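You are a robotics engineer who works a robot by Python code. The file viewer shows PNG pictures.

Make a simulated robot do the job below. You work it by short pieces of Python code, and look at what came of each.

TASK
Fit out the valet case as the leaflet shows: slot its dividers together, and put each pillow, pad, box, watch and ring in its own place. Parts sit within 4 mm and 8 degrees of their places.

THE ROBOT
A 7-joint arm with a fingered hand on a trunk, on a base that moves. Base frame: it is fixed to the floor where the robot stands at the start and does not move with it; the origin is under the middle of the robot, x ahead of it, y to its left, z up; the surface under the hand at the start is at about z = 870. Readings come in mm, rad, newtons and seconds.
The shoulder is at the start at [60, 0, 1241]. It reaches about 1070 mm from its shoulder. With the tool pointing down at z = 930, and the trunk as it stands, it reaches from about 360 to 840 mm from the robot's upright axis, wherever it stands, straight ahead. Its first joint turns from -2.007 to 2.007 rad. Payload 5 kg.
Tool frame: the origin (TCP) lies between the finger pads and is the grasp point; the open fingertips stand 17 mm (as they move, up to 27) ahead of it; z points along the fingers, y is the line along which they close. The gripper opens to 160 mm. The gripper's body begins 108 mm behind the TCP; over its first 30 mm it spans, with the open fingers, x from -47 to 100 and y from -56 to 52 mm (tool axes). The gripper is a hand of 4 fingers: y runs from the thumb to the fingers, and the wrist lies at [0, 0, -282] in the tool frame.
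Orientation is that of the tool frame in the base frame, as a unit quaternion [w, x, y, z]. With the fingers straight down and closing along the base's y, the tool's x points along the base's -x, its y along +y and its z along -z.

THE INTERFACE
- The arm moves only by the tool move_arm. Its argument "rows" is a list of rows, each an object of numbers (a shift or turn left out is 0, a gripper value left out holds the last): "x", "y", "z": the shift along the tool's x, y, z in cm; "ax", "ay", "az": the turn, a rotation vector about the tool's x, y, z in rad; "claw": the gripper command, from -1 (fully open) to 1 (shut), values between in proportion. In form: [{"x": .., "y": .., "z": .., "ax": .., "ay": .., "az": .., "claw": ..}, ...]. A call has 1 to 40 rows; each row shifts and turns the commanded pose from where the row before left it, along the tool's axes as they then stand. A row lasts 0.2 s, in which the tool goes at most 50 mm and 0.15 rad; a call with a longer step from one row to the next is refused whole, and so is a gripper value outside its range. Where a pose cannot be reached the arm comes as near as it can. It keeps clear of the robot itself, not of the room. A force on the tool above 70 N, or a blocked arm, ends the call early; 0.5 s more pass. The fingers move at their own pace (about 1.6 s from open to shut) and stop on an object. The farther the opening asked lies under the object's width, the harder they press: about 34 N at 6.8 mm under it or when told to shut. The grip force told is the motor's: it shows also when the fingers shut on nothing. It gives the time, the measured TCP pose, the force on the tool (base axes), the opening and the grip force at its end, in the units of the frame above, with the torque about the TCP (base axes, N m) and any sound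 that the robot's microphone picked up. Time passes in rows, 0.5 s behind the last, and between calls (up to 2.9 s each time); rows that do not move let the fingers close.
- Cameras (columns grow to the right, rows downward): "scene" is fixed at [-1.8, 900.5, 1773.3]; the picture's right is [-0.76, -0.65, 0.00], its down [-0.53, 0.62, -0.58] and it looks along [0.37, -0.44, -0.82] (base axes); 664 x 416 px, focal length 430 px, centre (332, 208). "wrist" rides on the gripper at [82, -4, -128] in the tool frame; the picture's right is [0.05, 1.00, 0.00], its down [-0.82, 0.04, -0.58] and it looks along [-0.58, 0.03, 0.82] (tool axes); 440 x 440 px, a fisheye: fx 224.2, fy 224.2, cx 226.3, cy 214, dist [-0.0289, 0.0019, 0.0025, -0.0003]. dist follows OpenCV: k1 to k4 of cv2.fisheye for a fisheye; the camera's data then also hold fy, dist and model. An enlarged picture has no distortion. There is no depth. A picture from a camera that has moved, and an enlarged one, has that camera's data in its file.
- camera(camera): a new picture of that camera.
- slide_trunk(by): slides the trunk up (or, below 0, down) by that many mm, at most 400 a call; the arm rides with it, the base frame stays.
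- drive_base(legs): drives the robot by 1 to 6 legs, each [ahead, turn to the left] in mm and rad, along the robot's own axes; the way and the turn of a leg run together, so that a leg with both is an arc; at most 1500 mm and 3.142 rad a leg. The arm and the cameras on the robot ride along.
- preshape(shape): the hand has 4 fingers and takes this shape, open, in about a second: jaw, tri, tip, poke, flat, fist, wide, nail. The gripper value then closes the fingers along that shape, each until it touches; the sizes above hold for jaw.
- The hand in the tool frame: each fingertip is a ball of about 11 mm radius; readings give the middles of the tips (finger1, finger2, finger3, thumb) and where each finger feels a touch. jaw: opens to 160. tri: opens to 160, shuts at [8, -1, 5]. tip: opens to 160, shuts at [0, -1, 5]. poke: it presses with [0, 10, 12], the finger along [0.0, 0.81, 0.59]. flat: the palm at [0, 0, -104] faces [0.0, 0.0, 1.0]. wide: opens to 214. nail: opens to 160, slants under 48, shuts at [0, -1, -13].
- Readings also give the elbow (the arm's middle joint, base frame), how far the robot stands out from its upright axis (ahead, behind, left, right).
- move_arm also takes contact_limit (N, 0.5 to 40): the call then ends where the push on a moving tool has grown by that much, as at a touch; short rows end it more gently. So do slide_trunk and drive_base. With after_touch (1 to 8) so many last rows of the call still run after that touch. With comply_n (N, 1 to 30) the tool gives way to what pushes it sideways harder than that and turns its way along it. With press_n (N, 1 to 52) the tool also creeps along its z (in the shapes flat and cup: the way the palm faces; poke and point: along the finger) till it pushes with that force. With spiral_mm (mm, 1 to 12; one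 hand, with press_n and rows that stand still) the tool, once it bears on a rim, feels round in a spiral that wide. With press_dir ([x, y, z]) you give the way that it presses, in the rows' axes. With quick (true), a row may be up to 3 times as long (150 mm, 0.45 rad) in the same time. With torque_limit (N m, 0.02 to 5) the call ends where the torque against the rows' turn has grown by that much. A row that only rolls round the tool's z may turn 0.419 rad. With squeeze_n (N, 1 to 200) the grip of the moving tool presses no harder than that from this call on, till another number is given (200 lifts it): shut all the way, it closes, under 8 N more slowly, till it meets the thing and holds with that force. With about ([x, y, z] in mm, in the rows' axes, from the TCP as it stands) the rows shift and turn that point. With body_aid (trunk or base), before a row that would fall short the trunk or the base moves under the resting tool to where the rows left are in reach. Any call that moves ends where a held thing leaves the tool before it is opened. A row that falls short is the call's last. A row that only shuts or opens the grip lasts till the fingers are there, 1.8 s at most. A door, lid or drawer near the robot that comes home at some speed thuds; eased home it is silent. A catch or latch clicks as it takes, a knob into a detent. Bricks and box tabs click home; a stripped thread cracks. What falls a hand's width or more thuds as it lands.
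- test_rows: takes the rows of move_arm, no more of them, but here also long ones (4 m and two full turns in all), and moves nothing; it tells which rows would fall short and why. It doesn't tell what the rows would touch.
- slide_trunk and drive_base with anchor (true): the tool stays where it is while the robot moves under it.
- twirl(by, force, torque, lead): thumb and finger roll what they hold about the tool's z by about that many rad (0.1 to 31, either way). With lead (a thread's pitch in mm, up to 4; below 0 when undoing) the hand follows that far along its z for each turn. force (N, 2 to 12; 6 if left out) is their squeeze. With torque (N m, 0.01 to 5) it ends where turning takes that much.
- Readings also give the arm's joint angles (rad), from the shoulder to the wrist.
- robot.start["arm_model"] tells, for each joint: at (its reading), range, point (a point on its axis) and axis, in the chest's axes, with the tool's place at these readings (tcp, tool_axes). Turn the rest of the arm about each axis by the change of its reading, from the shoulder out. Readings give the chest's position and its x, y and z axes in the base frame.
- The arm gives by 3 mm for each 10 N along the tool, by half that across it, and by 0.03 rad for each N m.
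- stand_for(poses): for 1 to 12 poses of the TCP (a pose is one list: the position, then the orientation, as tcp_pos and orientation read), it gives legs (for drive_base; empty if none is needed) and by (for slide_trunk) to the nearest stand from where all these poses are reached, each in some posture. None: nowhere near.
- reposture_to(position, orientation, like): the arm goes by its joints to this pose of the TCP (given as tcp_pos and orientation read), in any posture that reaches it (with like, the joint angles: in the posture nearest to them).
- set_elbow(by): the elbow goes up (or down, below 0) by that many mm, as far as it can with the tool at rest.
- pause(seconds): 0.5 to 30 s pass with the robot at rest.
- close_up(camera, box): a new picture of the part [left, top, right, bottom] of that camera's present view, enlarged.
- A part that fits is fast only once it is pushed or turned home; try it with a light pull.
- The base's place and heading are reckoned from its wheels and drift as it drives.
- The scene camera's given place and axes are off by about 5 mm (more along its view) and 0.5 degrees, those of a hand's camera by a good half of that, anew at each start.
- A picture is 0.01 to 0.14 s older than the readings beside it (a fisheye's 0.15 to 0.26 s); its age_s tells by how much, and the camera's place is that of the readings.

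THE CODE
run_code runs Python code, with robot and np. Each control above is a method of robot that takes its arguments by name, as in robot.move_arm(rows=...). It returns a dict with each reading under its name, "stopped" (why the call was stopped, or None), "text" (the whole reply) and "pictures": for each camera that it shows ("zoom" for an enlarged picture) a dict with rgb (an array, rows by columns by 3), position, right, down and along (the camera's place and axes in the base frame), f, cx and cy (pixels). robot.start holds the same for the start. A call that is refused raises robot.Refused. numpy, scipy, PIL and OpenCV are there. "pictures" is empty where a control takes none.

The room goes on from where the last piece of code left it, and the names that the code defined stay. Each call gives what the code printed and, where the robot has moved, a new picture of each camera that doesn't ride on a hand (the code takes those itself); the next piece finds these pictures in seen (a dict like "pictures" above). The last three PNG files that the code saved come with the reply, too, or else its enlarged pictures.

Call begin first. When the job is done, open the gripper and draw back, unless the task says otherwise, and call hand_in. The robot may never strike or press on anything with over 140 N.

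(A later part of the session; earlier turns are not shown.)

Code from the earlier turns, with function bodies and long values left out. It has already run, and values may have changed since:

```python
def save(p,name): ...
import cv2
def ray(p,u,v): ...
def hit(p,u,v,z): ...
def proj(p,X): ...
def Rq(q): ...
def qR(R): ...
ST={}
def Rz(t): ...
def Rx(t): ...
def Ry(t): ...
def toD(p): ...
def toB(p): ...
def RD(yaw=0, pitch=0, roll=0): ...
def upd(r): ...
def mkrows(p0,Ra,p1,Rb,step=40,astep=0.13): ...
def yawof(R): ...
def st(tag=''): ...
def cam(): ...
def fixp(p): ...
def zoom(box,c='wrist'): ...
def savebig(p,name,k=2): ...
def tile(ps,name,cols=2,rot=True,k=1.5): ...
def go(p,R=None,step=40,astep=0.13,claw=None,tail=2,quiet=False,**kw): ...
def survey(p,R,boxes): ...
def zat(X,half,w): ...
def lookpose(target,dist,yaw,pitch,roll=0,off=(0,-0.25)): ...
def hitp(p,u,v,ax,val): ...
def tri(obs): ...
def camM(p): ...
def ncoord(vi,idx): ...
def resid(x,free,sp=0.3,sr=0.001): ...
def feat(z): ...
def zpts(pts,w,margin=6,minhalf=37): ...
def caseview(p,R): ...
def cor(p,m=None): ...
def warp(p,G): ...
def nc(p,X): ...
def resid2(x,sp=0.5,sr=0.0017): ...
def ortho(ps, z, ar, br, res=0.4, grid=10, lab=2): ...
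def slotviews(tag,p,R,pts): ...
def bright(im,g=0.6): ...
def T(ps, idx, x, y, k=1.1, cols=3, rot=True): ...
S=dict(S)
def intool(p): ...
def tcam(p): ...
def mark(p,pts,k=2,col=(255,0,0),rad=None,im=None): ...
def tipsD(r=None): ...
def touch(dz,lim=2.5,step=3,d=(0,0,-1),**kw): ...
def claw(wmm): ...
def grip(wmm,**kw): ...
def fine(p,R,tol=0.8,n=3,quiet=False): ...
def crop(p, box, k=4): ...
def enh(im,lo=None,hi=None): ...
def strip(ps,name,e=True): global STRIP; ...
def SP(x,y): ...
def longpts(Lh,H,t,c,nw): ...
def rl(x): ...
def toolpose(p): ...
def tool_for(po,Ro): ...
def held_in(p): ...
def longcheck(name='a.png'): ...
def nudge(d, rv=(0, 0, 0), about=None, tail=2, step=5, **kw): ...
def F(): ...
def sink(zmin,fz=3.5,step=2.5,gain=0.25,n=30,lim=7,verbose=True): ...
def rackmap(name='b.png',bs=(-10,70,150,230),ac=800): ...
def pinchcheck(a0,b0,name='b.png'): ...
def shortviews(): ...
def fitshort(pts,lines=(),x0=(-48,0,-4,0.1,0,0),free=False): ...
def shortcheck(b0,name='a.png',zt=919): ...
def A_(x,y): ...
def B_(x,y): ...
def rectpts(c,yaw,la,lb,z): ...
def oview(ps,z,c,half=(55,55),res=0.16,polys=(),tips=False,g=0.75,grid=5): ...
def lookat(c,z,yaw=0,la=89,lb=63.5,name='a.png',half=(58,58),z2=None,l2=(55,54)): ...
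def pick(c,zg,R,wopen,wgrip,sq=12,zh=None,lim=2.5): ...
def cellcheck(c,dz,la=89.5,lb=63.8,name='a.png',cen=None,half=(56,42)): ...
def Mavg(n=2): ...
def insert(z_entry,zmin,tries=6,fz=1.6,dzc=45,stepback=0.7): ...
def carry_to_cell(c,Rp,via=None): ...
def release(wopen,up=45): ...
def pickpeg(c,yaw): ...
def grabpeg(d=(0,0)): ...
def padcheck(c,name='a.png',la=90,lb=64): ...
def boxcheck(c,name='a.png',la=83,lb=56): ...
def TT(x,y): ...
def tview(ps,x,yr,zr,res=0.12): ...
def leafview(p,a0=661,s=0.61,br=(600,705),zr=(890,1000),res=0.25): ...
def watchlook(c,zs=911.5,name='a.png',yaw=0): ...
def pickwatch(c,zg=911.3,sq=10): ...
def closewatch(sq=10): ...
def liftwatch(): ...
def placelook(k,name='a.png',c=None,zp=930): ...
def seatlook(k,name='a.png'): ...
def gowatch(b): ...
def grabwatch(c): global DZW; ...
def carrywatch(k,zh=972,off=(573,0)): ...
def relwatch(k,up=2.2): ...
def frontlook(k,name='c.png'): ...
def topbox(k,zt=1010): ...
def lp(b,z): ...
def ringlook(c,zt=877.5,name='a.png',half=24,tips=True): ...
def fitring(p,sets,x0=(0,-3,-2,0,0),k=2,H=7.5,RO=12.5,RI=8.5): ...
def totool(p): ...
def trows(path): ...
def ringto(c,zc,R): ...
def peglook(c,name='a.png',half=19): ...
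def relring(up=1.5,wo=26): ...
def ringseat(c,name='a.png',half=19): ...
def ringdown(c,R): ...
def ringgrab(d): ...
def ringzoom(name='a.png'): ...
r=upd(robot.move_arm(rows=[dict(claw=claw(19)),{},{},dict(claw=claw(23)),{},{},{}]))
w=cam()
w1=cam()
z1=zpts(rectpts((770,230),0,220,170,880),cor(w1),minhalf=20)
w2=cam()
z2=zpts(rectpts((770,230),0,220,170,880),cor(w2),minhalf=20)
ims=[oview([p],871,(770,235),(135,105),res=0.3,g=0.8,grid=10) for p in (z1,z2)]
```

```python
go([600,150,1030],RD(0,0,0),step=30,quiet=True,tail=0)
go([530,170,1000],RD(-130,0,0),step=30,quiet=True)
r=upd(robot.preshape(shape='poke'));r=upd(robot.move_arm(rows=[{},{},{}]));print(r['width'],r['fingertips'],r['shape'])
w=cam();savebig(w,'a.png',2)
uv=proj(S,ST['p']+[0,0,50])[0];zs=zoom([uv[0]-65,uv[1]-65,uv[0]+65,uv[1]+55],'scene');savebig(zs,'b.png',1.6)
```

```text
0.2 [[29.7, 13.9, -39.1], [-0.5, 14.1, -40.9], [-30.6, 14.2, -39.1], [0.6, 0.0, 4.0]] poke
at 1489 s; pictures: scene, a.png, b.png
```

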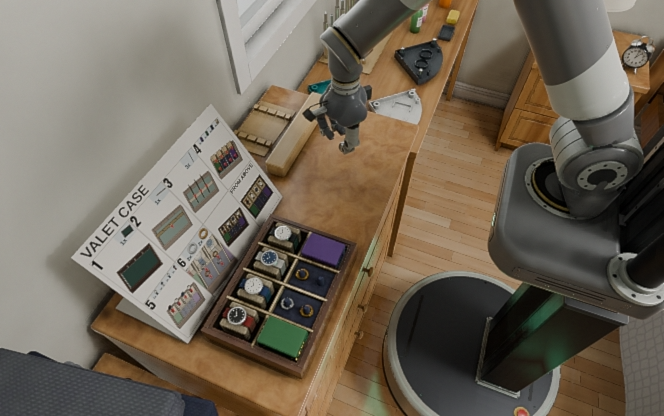

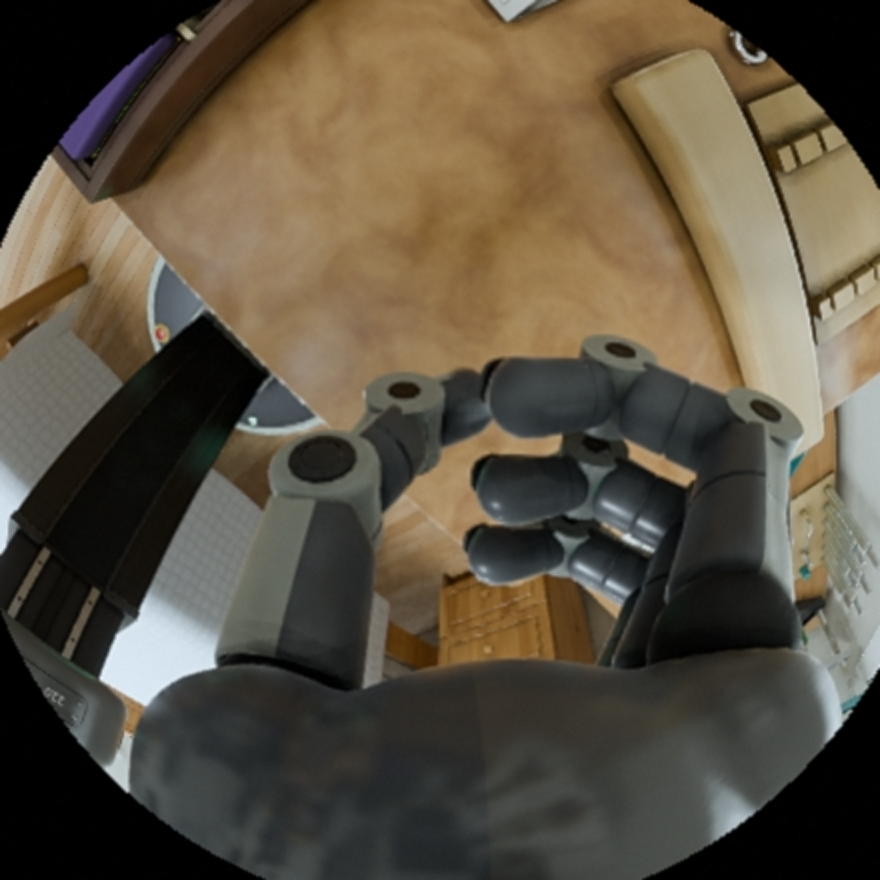

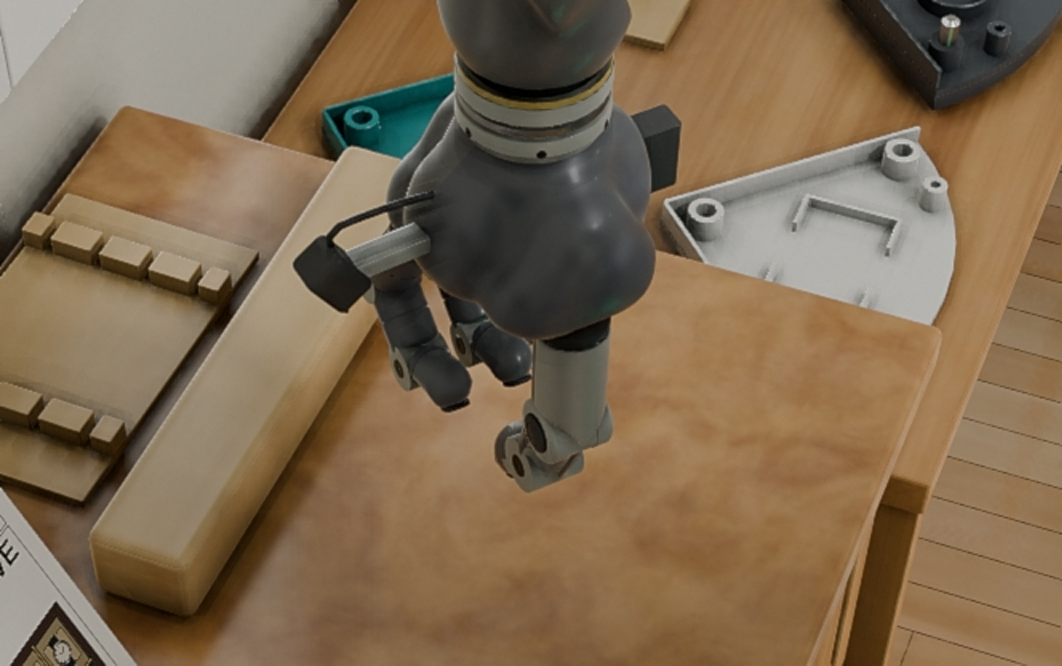

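```python
go([520,150,1020],RD(-180,0,0),step=25,quiet=True)
r=upd(robot.preshape(shape='wide'));r=upd(robot.move_arm(rows=[{},{},{}]));print(r['width'],r['fingertips'])
r=upd(robot.move_arm(rows=[dict(claw=-0.88),{},{},{}]));print(r['width'],r['fingertips'])
TH=np.array(r['fingertips'][3]);Rd=RD(-180,0,-12.5)
def thumbto(p,R=Rd): return np.array(p,float)-R@TH
go(thumbto([560,218,990]),Rd,step=20,tail=3);print(tipsD().round(0))
print(trows([(thumbto([785,218,990]),Rd),(thumbto([785,218,887]),Rd),(thumbto([752,218,887]),Rd),(thumbto([752,264,887]),Rd),(thumbto([590,264,887]),Rd)]))
uv=proj(S,ST['p']+[0,0,110])[0];zs=zoom([uv[0]-95,max(0,uv[1]-90),uv[0]+95,uv[1]+100],'scene');savebig(zs,'b.png',1.5)
w=cam();savebig(w,'a.png',1.8)
```

```text
211.1 [[29.1, 119.1, -12.1], [0.4, 118.3, -11.4], [-30.5, 119.0, -11.2], [-0.4, -120.1, -16.1]]
199.7 [[30.2, 110.9, -7.6], [-0.1, 111.5, -8.0], [-30.3, 111.9, -7.9], [0.2, -112.9, -10.4]]
 p [ 561.8  106.8 1006. ] yaw -179.8 z [-0.001 -0.217 -0.976] F [ 0.4 -0.5 -0. ] w 199.7 g 0.0 stop None
[[ 593.    0. 1037.]
 [ 562.   -0. 1038.]
 [ 532.   -1. 1038.]
 [ 562.  219.  992.]]
every row is in reach
fingertips at the last pose, as now bent (base frame): [[575.0, 231.0, 933.0], [547.0, 222.0, 933.0], [518.0, 212.0, 934.0], [481.0, 431.0, 887.0]]
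at 1495 s; pictures: scene, b.png, a.png
```

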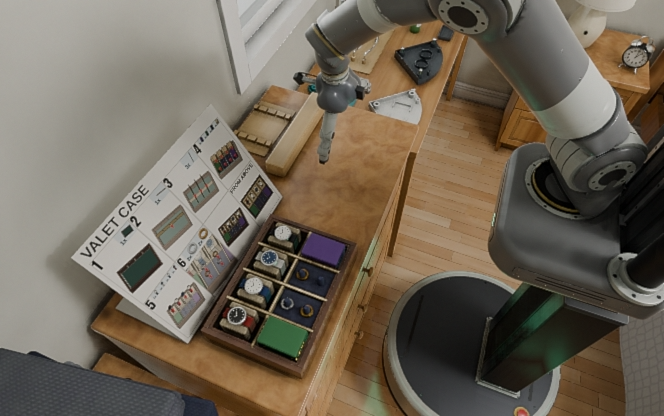

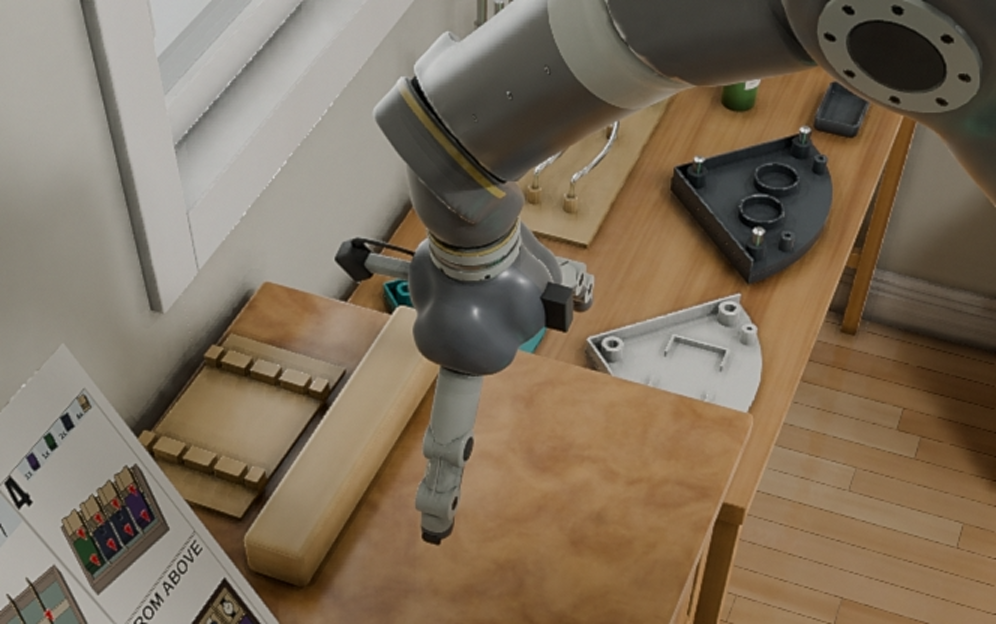

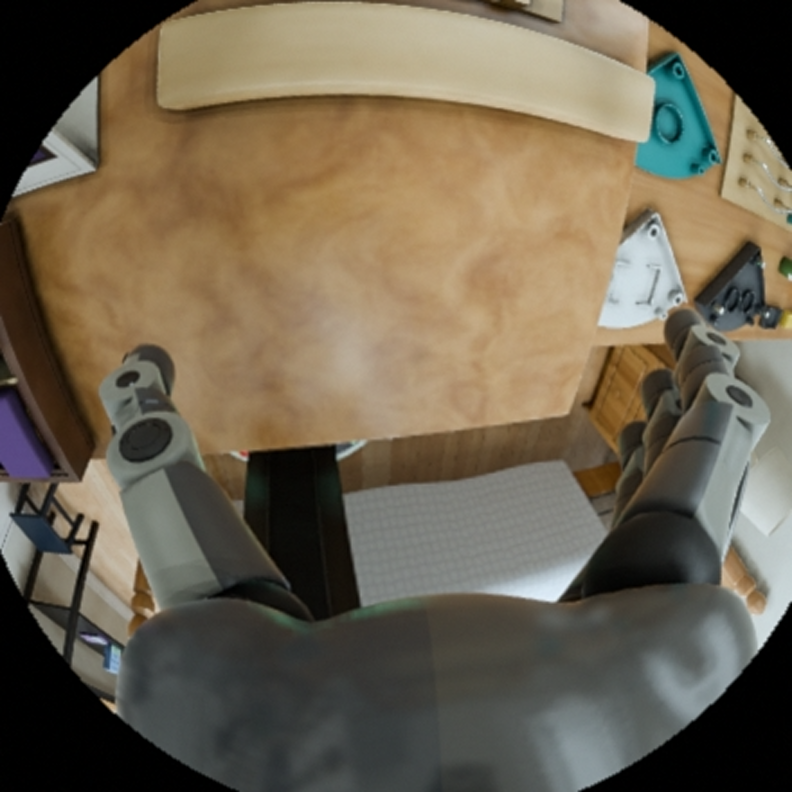

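```python
Rd=RD(-195,0,-12.5)
go(thumbto([560,218,900],Rd),Rd,step=15,quiet=True)
r=touch(24,lim=1.5,step=2);r=upd(robot.move_arm(rows=[{},{}]));st();print(r.get('touch'),r['fingertips'][3],tipsD().round(1))
if r.get('touch') and r['touch'][3]:
    d=ST['R']@(np.array(r['touch'][3])-TH);print('contact rel. ball centre (D)',d.round(1),np.linalg.norm(d).round(1))
uv=proj(S,tipsD()[3]+[0,0,15])[0];zs=zoom([uv[0]-25,uv[1]-25,uv[0]+25,uv[1]+20],'scene');savebig(zs,'b.png',1.2)
w=cam();zz=zat(tipsD()[3],30,cor(w));savebig(zz,'a.png',1.6)
nudge([0,0,15],step=5,quiet=True)
```

```text
p [530.5 110.2 896.6] yaw 164.6 z [-0.054 -0.204 -0.978] F [0.  0.4 0.9] w 199.7 g 0.0 stop stopped in row 12: the force on the tool changed by as much as was asked; the commanded pose now lies on the row's line, as far along as the tool got
 p [530.5 110.2 896.6] yaw 164.7 z [-0.054 -0.204 -0.978] F [ 0.1 -0.2  0.7] w 202.5 g 0.1 stop None
[None, None, None, [0.4, -114.8, 2.6]] [0.3, -113.0, -9.8] [[531.5  -0.8 927.5]
 [502.1   6.7 927.9]
 [472.9  14.3 927.9]
 [560.4 218.7 882.3]]
contact rel. ball centre (D) [ -0.   -0.9 -13.1] 13.1
at 1502 s; pictures: scene, b.png, a.png
```

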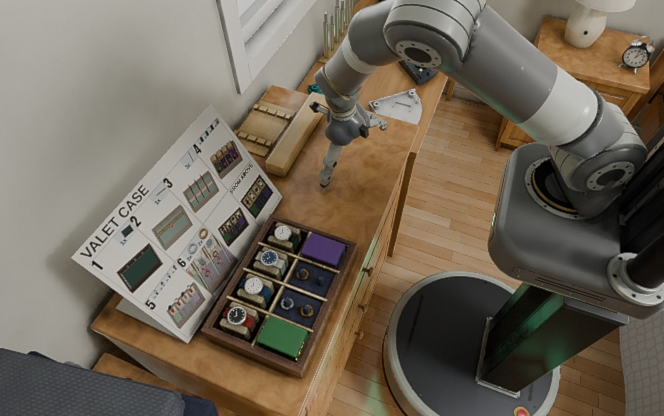

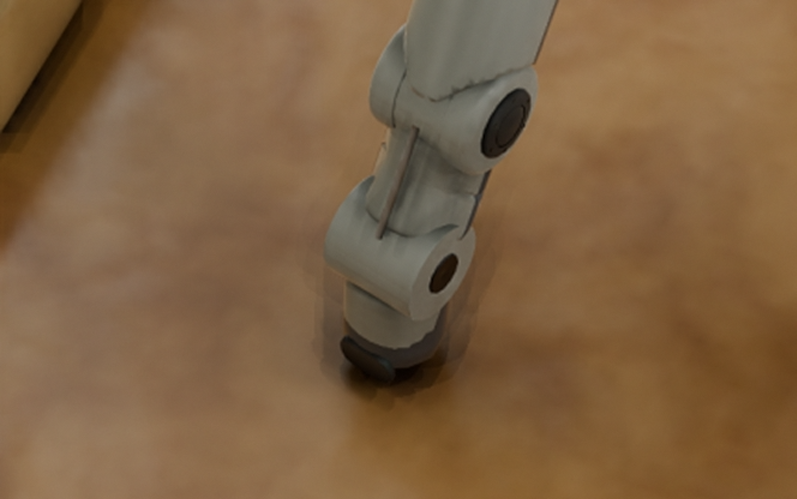

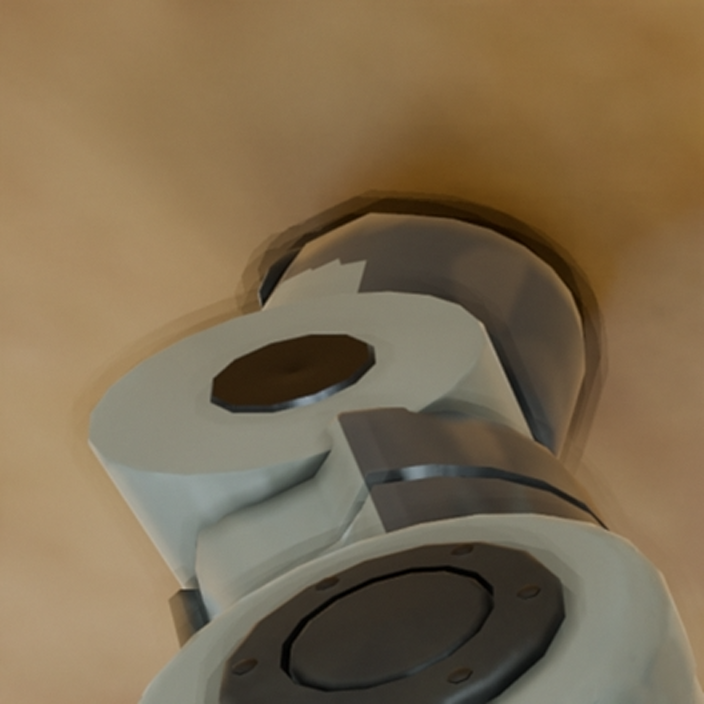

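```python
TH=np.array([0.2,-113.0,-10.1])
go(thumbto([560,215,955],Rd),Rd,step=15,quiet=True,tail=0)
r=go(thumbto([740,215,955],Rd),Rd,step=20,quiet=True)
r=go(thumbto([785,218,940],Rd),Rd,step=5,contact_limit=3,quiet=True)
r=go(thumbto([785,218,912],Rd),Rd,step=5,contact_limit=3);print(r.get('touch'),tipsD().round(0))
def thumblook(c,name='a.png',half=28):
    w=cam();W=cor(w)
    zz=zpts(rectpts(c,0,2*half+6,2*half+6,878),W,minhalf=20)
    tp,R=toolpose(zz);th=tp+R@TH;print('thumb',th.round(1))
    im=oview([zz],878,c,(half,half),res=0.085,g=0.8,grid=2);n=im.shape[0]
    cx,cy=n/2-(th[1]-c[1])/0.085,n/2-(th[0]-c[0])/0.085
    for a in np.linspace(0,2*np.pi,37): cv2.circle(im,(int(cx+12.5/0.085*np.cos(a)),int(cy+12.5/0.085*np.sin(a))),1,(255,0,0),-1)
    cv2.drawMarker(im,(int(cx),int(cy)),(0,255,0),cv2.MARKER_CROSS,16,1)
    tile([im,cv2.resize(np.asarray(w['rgb']).astype(np.uint8),(n,n),interpolation=cv2.INTER_CUBIC)],name,rot=False,k=1)
thumblook((785,218))
```

```text
p [756.5 111.1 927.4] yaw 165.2 z [-0.057 -0.209 -0.976] F [ 0.1 -0.2 -0.3] w 203.0 g 0.2 stop None
None [[758.   0. 959.]
 [729.   8. 959.]
 [700.  15. 959.]
 [785. 220. 912.]]
thumb [785.1 218.9 911.1]
at 1510 s; pictures: scene, a.png
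```

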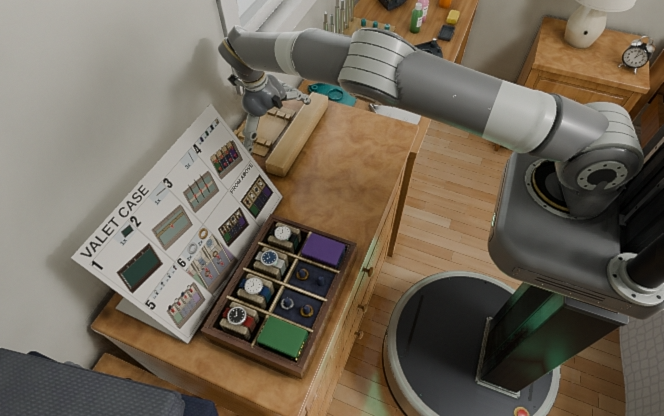

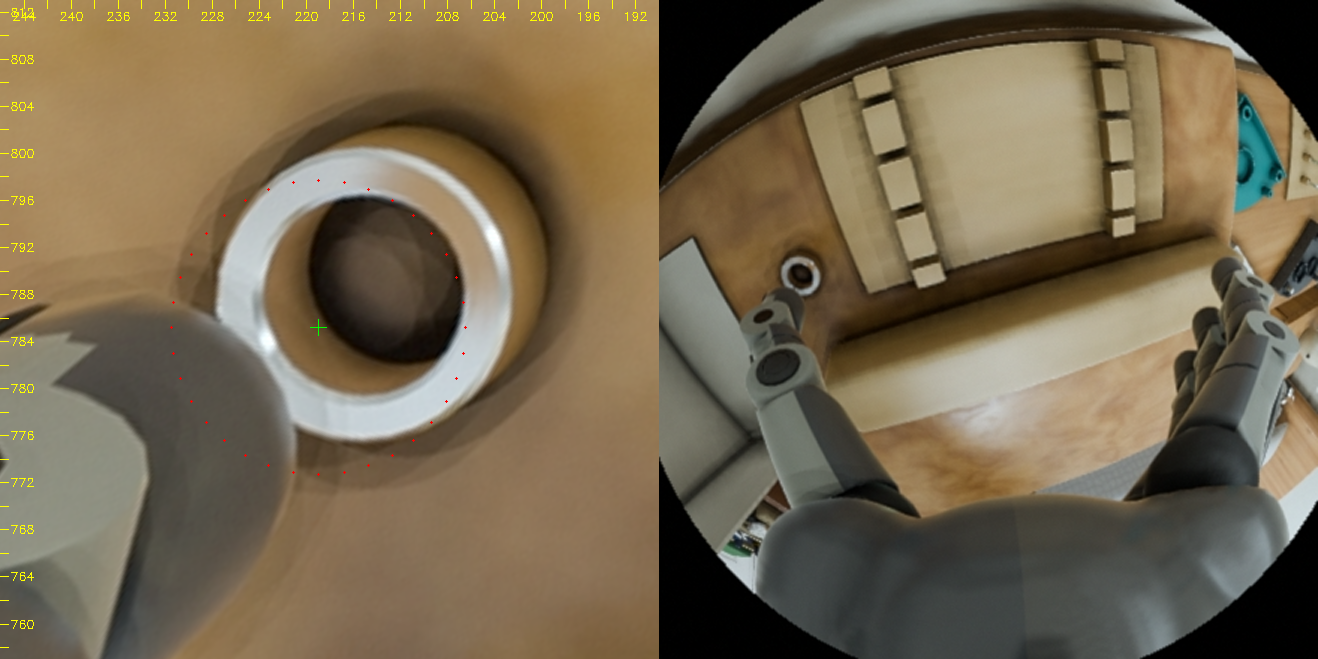

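```python
nudge([2.9,-3.8,0],quiet=True)
r=touch(28,lim=1.3,step=2);r=upd(robot.move_arm(rows=[{},{}]));st();print(r.get('touch'),tipsD().round(1))
thumblook((788,215))
```

```text
p [757.3 105.7 903.7] yaw 165.2 z [-0.056 -0.207 -0.977] F [0.1 0.1 0.4] w 200.3 g 0.1 stop stopped in row 13: the force on the tool changed by as much as was asked; the commanded pose now lies on the row's line, as far along as the tool got
 p [757.3 105.8 903.7] yaw 165.2 z [-0.056 -0.207 -0.977] F [-0.   0.   0.3] w 203.4 g 0.1 stop None
None [[759.3  -5.1 934.9]
 [729.8   2.2 935.5]
 [700.5   9.5 935.5]
 [786.1 214.3 889.5]]
thumb [787.2 213.1 889.6]
at 1514 s; pictures: scene, a.png
```

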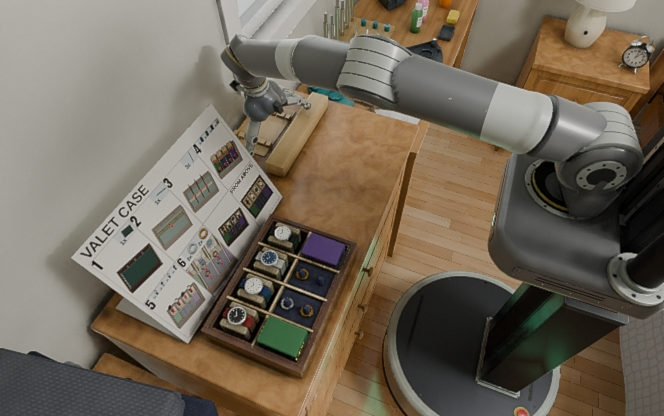

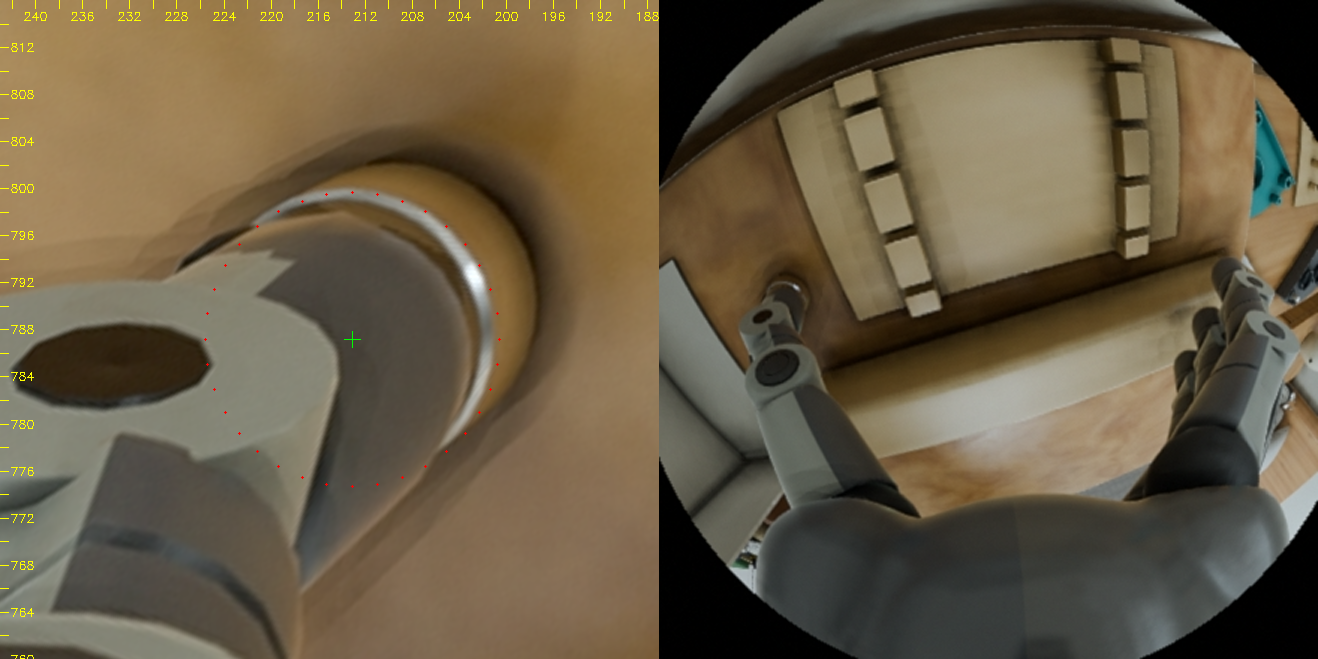

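```python
def drag(d,step=4,pn=2):
    d=np.array([d[0],d[1],0.]);n=max(1,int(np.ceil(np.linalg.norm(d)/step)))
    v=ST['R'].T@d/n/10;pd=(ST['R'].T@np.array([0,0,-1.])).tolist()
    rows=[dict(x=float(v[0]),y=float(v[1]),z=float(v[2])) for _ in range(n)]+[{},{}]
    r=upd(robot.move_arm(rows=rows,press_n=pn,press_dir=pd));st();print(r.get('touch'),tipsD()[3].round(1));return r
r=drag((0,0));r=drag((0,0))
r=drag((-15,13))
thumblook(tipsD()[3][:2])
```

```text
p [759.1 103.7 903.2] yaw 165.2 z [-0.053 -0.204 -0.978] F [-0.1 -0.1  1.3] w 199.8 g 0.0 stop None
[None, None, None, [0.6, -123.2, -0.6]] [787.4 213.8 889.5]
 p [758.3 105.1 902.5] yaw 165.2 z [-0.053 -0.202 -0.978] F [ 0.  -0.2  2.1] w 202.1 g 0.0 stop None
[None, None, None, [1.6, -125.1, -2.6]] [786.3 213.6 888.1]
 p [742.5 117.4 903.9] yaw 165.1 z [-0.053 -0.202 -0.978] F [-0.  -0.6  2.2] w 201.1 g 0.2 stop None
[None, None, None, [0.4, -121.7, -1.4]] [770.7 225.9 889.5]
thumb [770.8 227.  889. ]
at 1518 s; pictures: scene, a.png
```

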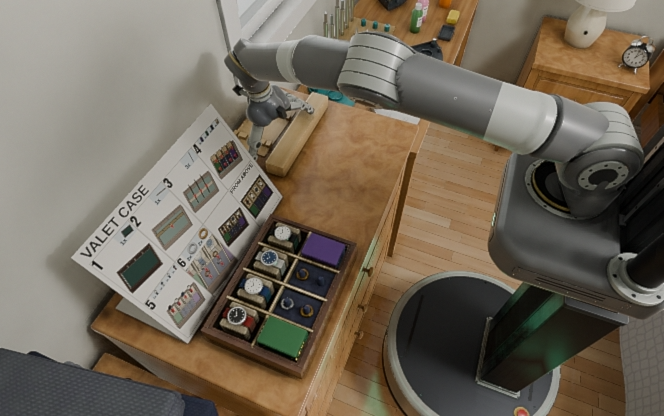

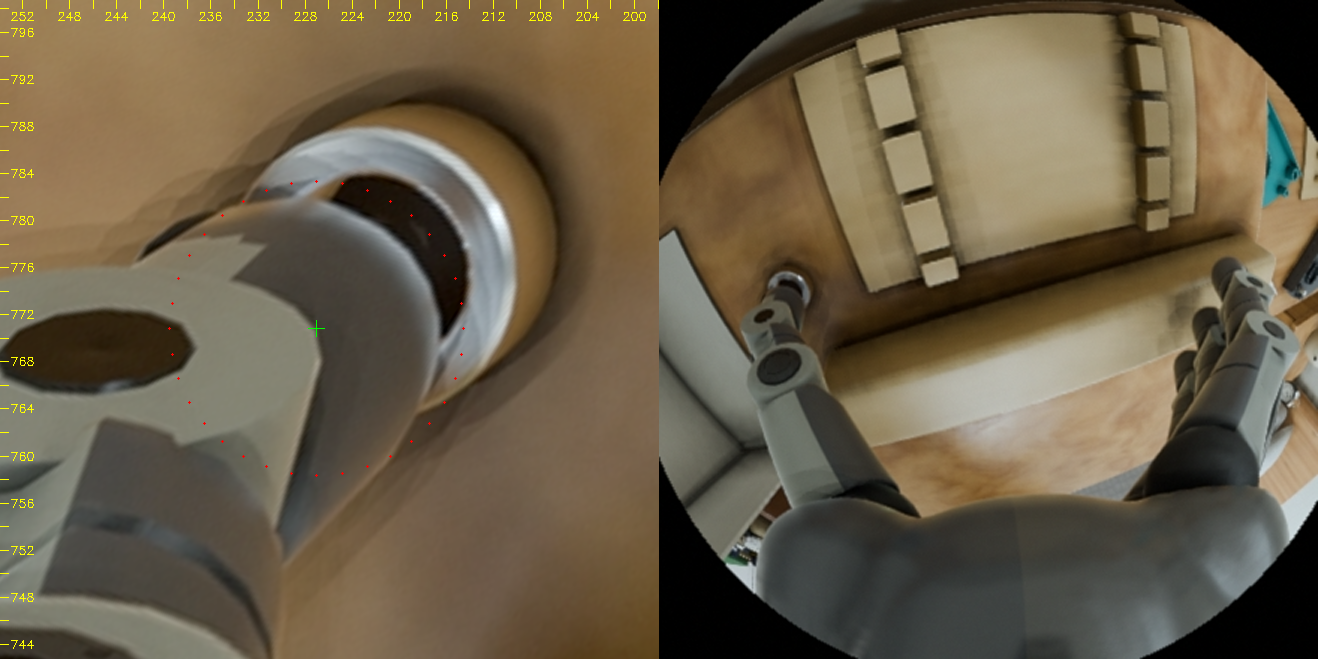

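```python
r=drag((-8,18))
thumblook(tipsD()[3][:2])
```

```text
p [736.  136.  902.8] yaw 165.1 z [-0.053 -0.202 -0.978] F [ 0.3 -0.2  2. ] w 205.0 g 0.0 stop None
[None, None, None, [-0.6, -121.8, -1.4]] [764.7 244.6 889.4]
thumb [763.6 245.6 888. ]
at 1520 s; pictures: scene, a.png
```

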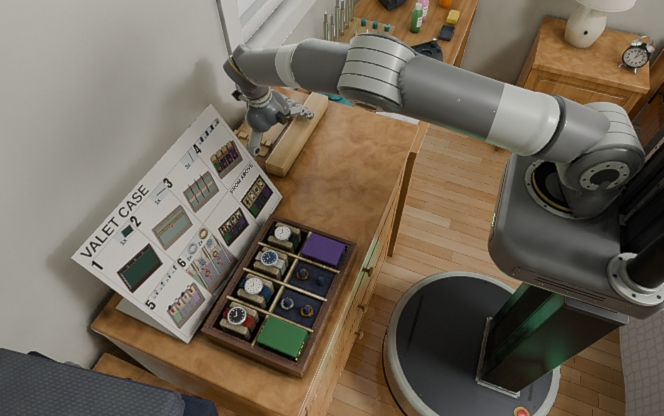

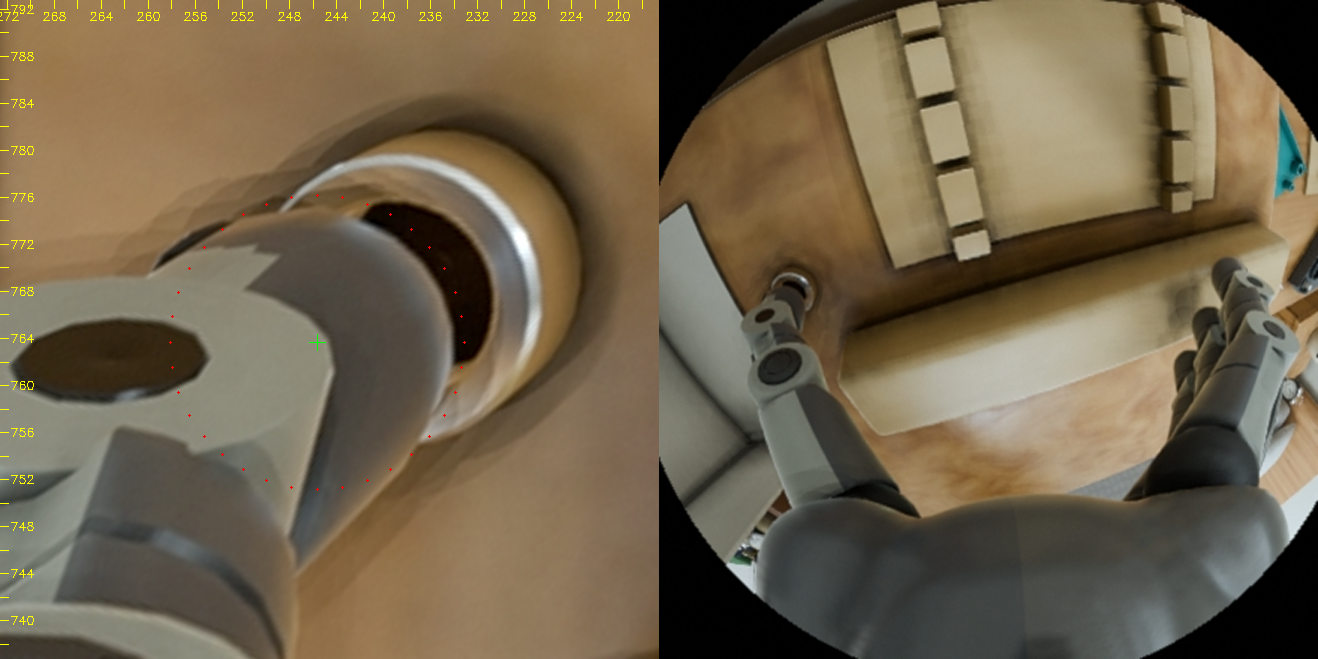

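```python
r=drag((-12,12))
r=drag((-22,1))
thumblook(tipsD()[3][:2])
uv=proj(S,tipsD()[3]+[0,0,90])[0];zs=zoom([uv[0]-70,uv[1]-75,uv[0]+70,uv[1]+65],'scene');savebig(zs,'b.png',1.3)
```

```text
p [723.4 147.4 903.4] yaw 165.1 z [-0.054 -0.204 -0.978] F [-0.2 -0.3  1.6] w 203.7 g 0.1 stop None
[None, None, None, [-0.4, -119.7, -1.0]] [752.8 257.  889.1]
 p [700.  149.4 902.2] yaw 165.1 z [-0.054 -0.204 -0.978] F [0.3 0.4 1.6] w 203.6 g 0.1 stop None
[None, None, None, [-1.3, -122.1, -0.7]] [729.4 258.9 887.9]
thumb [729.4 258.1 889. ]
at 1524 s; pictures: scene, a.png, b.png
```

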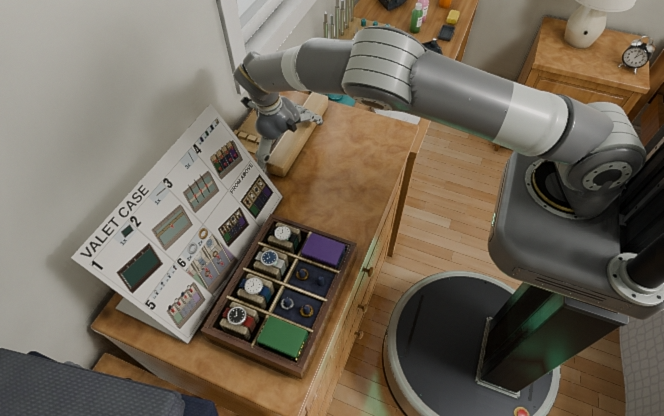

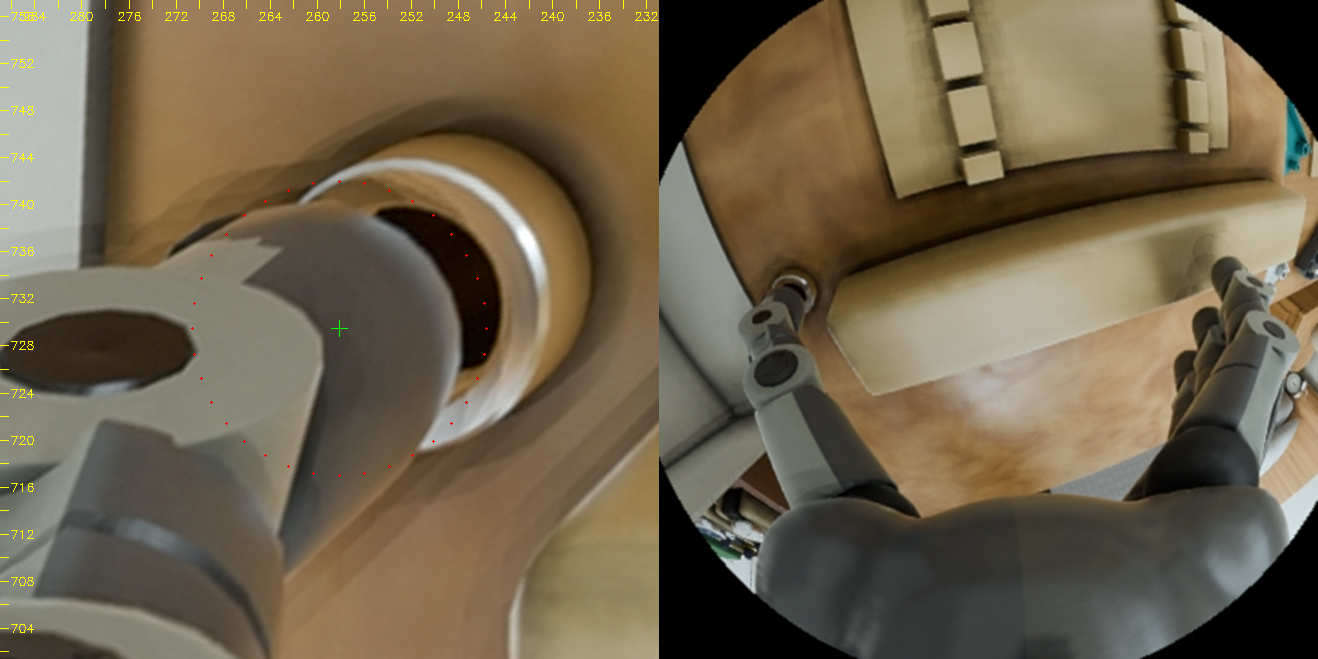

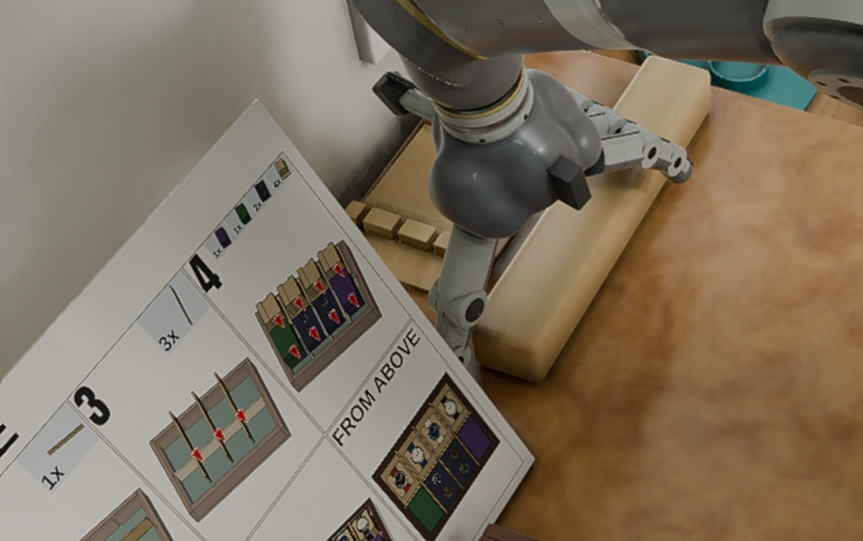

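```python
for d in ((-30,0),(-30,0),(-30,0),(-35,-3),(-35,-12)):
    r=drag(d)
    t=r.get('touch')
    if np.linalg.norm(F()[:2])>2 or not t or not t[3] or tipsD()[3][2]<885: print('check');break
thumblook(tipsD()[3][:2])
```

```text
p [671.  149.3 902. ] yaw 165.1 z [-0.053 -0.202 -0.978] F [0.2 0.  1.6] w 200.3 g 0.1 stop None
[None, None, None, [-1.8, -122.5, -0.9]] [700.4 258.9 887.9]
 p [641.7 149.2 902.3] yaw 165.2 z [-0.053 -0.202 -0.978] F [ 0.3 -0.3  1.9] w 202.6 g 0.0 stop None
[None, None, None, [-1.3, -122.0, -0.7]] [670.9 258.8 888.2]
 p [611.4 150.  901.6] yaw 165.1 z [-0.053 -0.202 -0.978] F [-0.1  0.4  2.1] w 200.9 g 0.1 stop None
[None, None, None, [-1.1, -122.0, -1.3]] [640.8 259.6 887.5]
 p [576.7 146.8 902.4] yaw 165.1 z [-0.053 -0.202 -0.978] F [ 0.3 -0.1  2. ] w 200.2 g 0.1 stop None
[None, None, None, [-0.8, -122.1, -0.9]] [606.1 256.4 888.3]
 p [542.1 135.8 903.4] yaw 165.1 z [-0.053 -0.2   -0.978] F [0.4 0.2 2.6] w 200.7 g 0.1 stop None
[None, None, None, [-1.7, -116.3, 1.3]] [571.1 244.4 889.4]
thumb [570.1 244.4 889.7]
at 1536 s; pictures: scene, a.png
```

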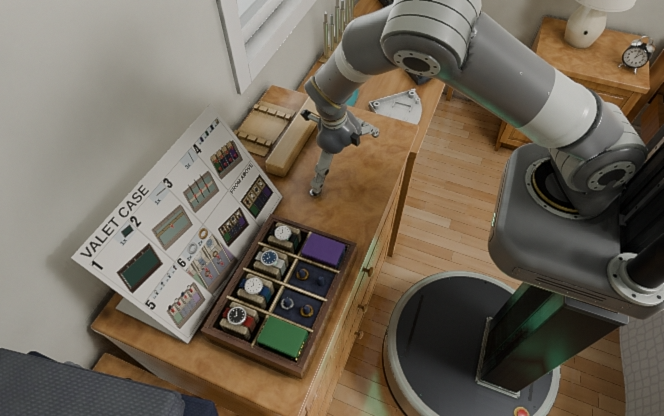

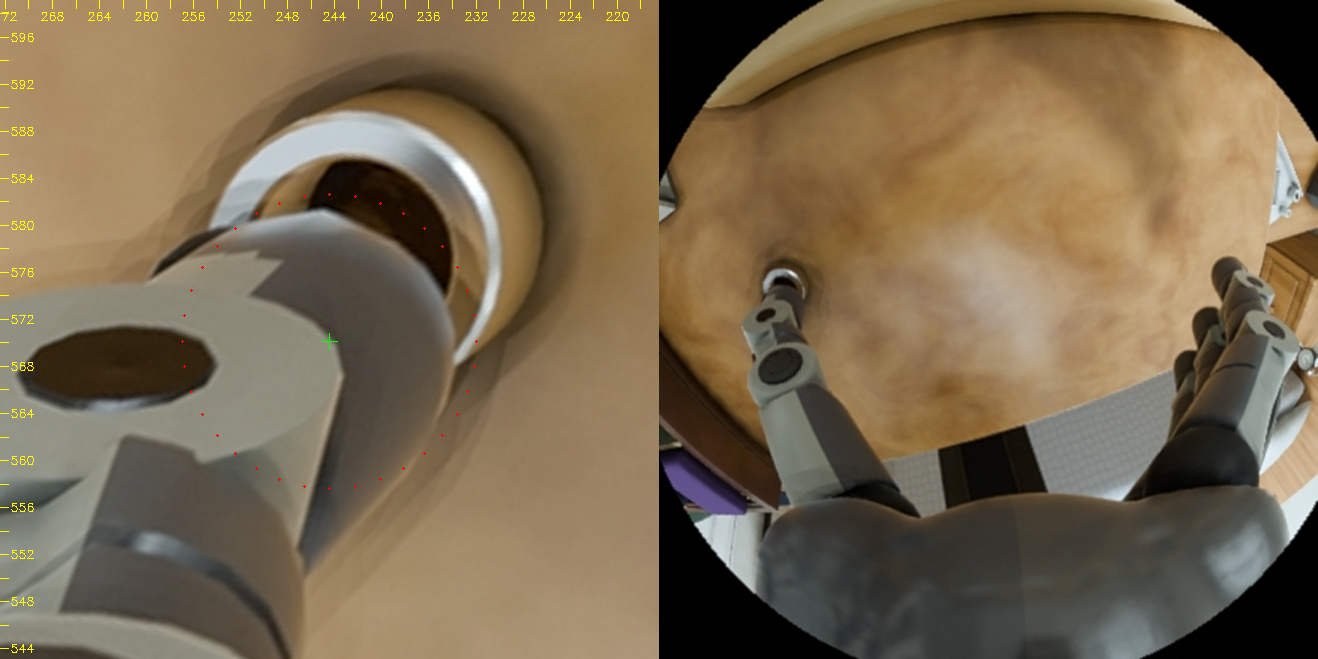

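```python
nudge([0,0,12],step=3,quiet=True,tail=0);nudge([0,0,85],step=15,quiet=True)
upd(robot.preshape(shape='jaw'))
go([540,170,1010],RD(-150,0,0),step=25,astep=0.12,quiet=True,tail=0)
go([550,200,1010],RD(-50,0,0),step=25,astep=0.12,quiet=True,tail=0)
Rr=RD(45,0,0)
go([575,240,990],Rr,step=25,astep=0.12);print(ST['r']['joint angles'])
r=upd(robot.preshape(shape='nail'))
for wv in (70,46,38): r=grip(wv)
print(r['width'],r['fingertips'])
go([577,242,935],Rr,step=15,quiet=True);fine([577,242,905],Rr,tol=1.2);print(tipsD().round(0))
zz=ringlook((577,242),zt=877.5)
```

```text
p [574.7 239.5 989.9] yaw 45.0 z [-0.007  0.002 -1.   ] F [0.1 0.1 0.2] w 159.5 g 0.0 stop None
[0.25, 0.576, 0.291, 1.901, -0.456, 0.82, -2.365]
37.0 [[30.5, 121.3, -12.2], [0.1, 28.6, -11.8], [-31.0, 125.7, -15.0], [-0.5, -30.6, -13.7]]
 p [576.5 242.5 905.2] yaw 44.9 z [-0.001  0.004 -1.   ] F [ 0.1  0.  -0. ] w 36.8 g 0.0 stop None
[[468. 309. 921.]
 [556. 263. 917.]
 [510. 353. 921.]
 [598. 221. 919.]]
tool [575.6 241.4 905.3] yaw 44.8
at 1557 s; pictures: scene, a.png
```

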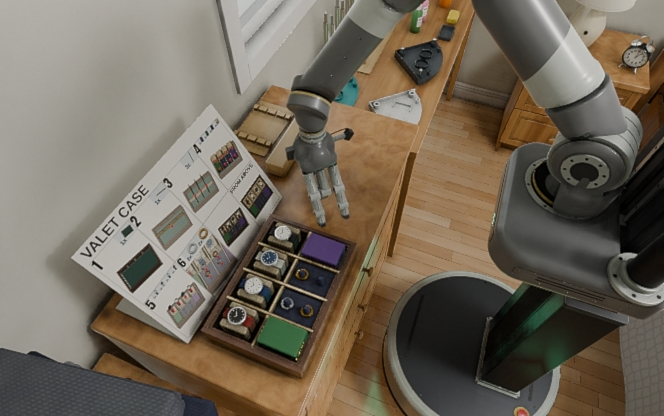

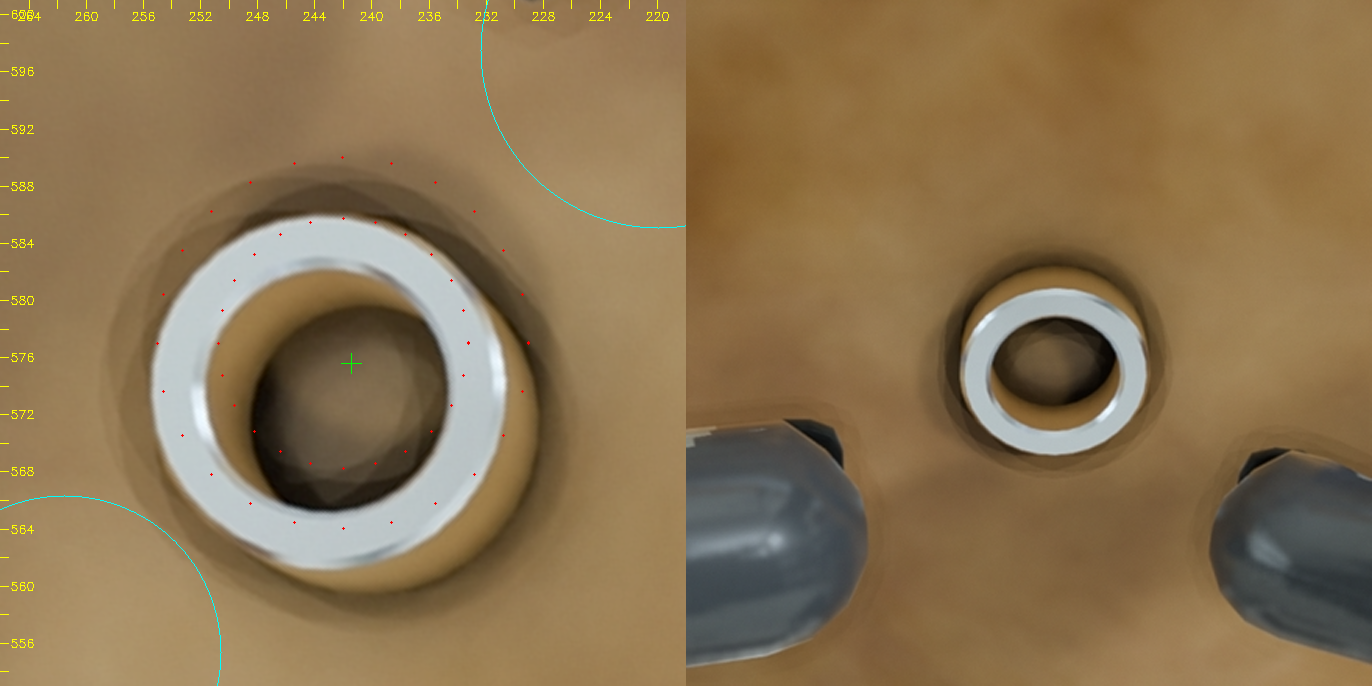

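```python
ok=ringdown((573.6,243),Rr)
zz=ringlook((573.6,243),zt=877.5)
```

```text
p [573.4 242.7 886.3] yaw 44.7 z [ 0.001  0.004 -1.   ] F [ 0.2 -0.1 -0.2] w 36.8 g 0.1 stop None
 p [574.5 243.  869.8] yaw 44.7 z [ 0.001  0.004 -1.   ] F [ 0.1 -0.8  1. ] w 37.3 g 0.1 stop stopped in row 10: the force on the tool changed by as much as was asked; the commanded pose now lies on the row's line, as far along as the tool got
 p [574.5 243.  869.8] yaw 44.7 z [ 0.001  0.004 -1.   ] F [ 0.  -0.4  1. ] w 37.9 g 0.0 stop None
[None, [4.8, 23.1, -1.4], None, None] [[29.9, 124.3, -15.0], [-0.5, 30.3, -12.5], [-31.0, 125.7, -15.0], [-0.5, -30.6, -13.7]]
tool [574.7 243.7 870.5] yaw 44.8
at 1565 s; pictures: scene, a.png
```

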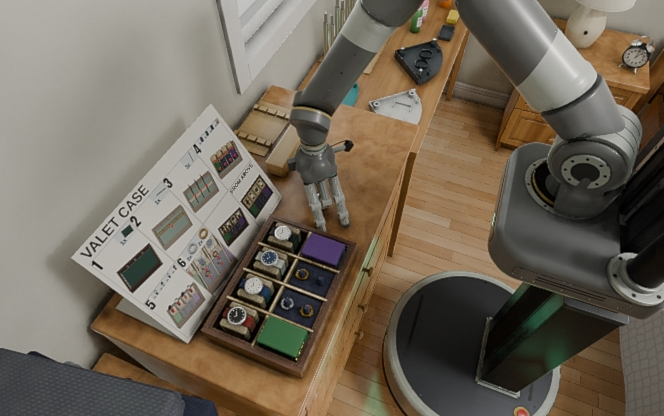

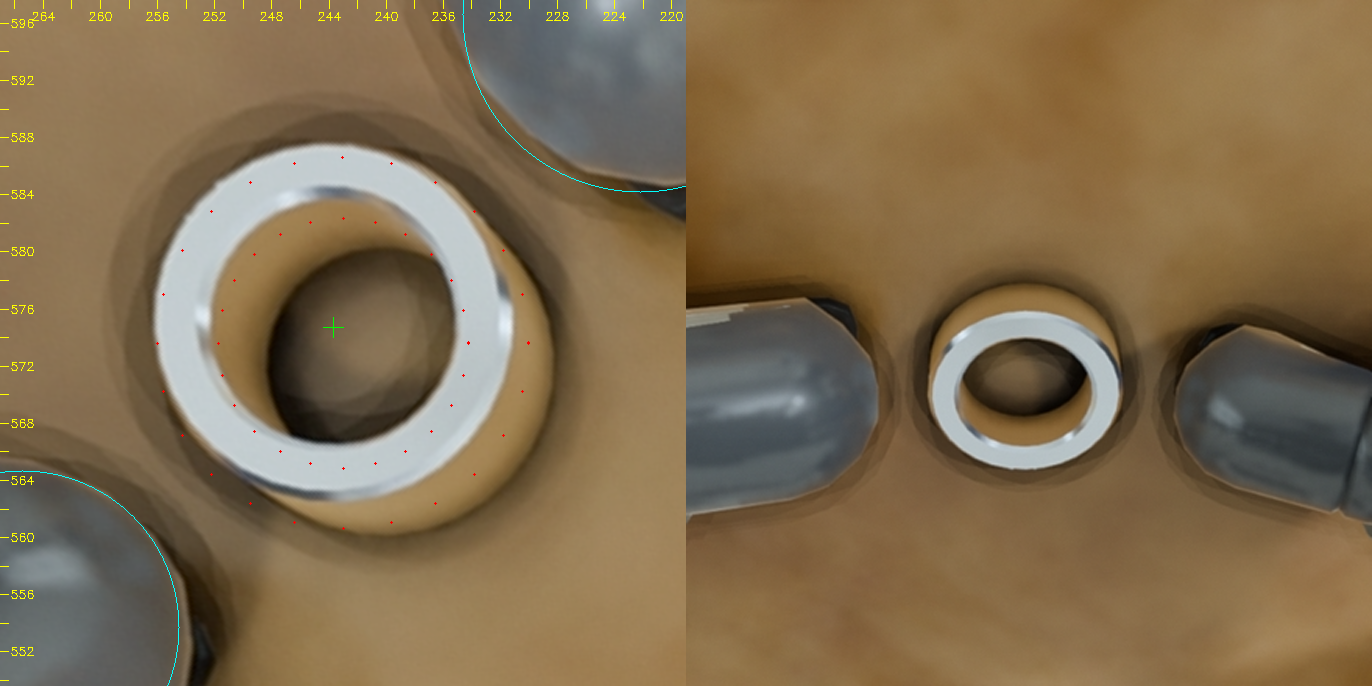

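```python
r=upd(robot.move_arm(rows=[{},{},{}],press_n=3));st();print(r.get('touch'))
r=upd(robot.move_arm(rows=[dict(claw=1),{},{}],press_n=3,squeeze_n=5));st();print(r.get('touch'),r['fingertips'])
r=upd(robot.move_arm(rows=[dict(z=-0.8),dict(z=-0.8),{},{},{},{}]));st();print(r.get('touch'),r['fingertips'])
zr=ringzoom()
```

```text
p [574.6 243.  869.5] yaw 44.7 z [ 0.001  0.004 -1.   ] F [-0.  -0.3  1.9] w 38.3 g 0.1 stop None
[None, [3.3, 23.1, -0.6], None, [-0.9, -30.6, -0.7]]
 p [575.4 243.5 868.4] yaw 44.7 z [ 0.001  0.002 -1.   ] F [ 0.5 -0.7  2.7] w 21.7 g 5.0 stop None
[None, [0.8, 12.7, -4.9], None, [-0.8, -19.8, -6.1]] [[29.9, 124.3, -15.0], [0.9, 19.8, -12.7], [-31.0, 125.7, -15.0], [-0.3, -24.4, -13.5]]
 p [575.6 243.7 883.7] yaw 44.7 z [ 0.001  0.004 -1.   ] F [ 0.2 -0.1 -0.2] w 16.4 g 3.9 stop None
[None, [-0.3, 9.5, -5.8], None, [-3.1, -15.8, -2.5]] [[30.5, 108.1, -2.0], [0.0, 17.7, -11.0], [-30.1, 108.2, -1.9], [0.7, -24.3, -13.8]]
at 1568 s; pictures: scene, a.png
```

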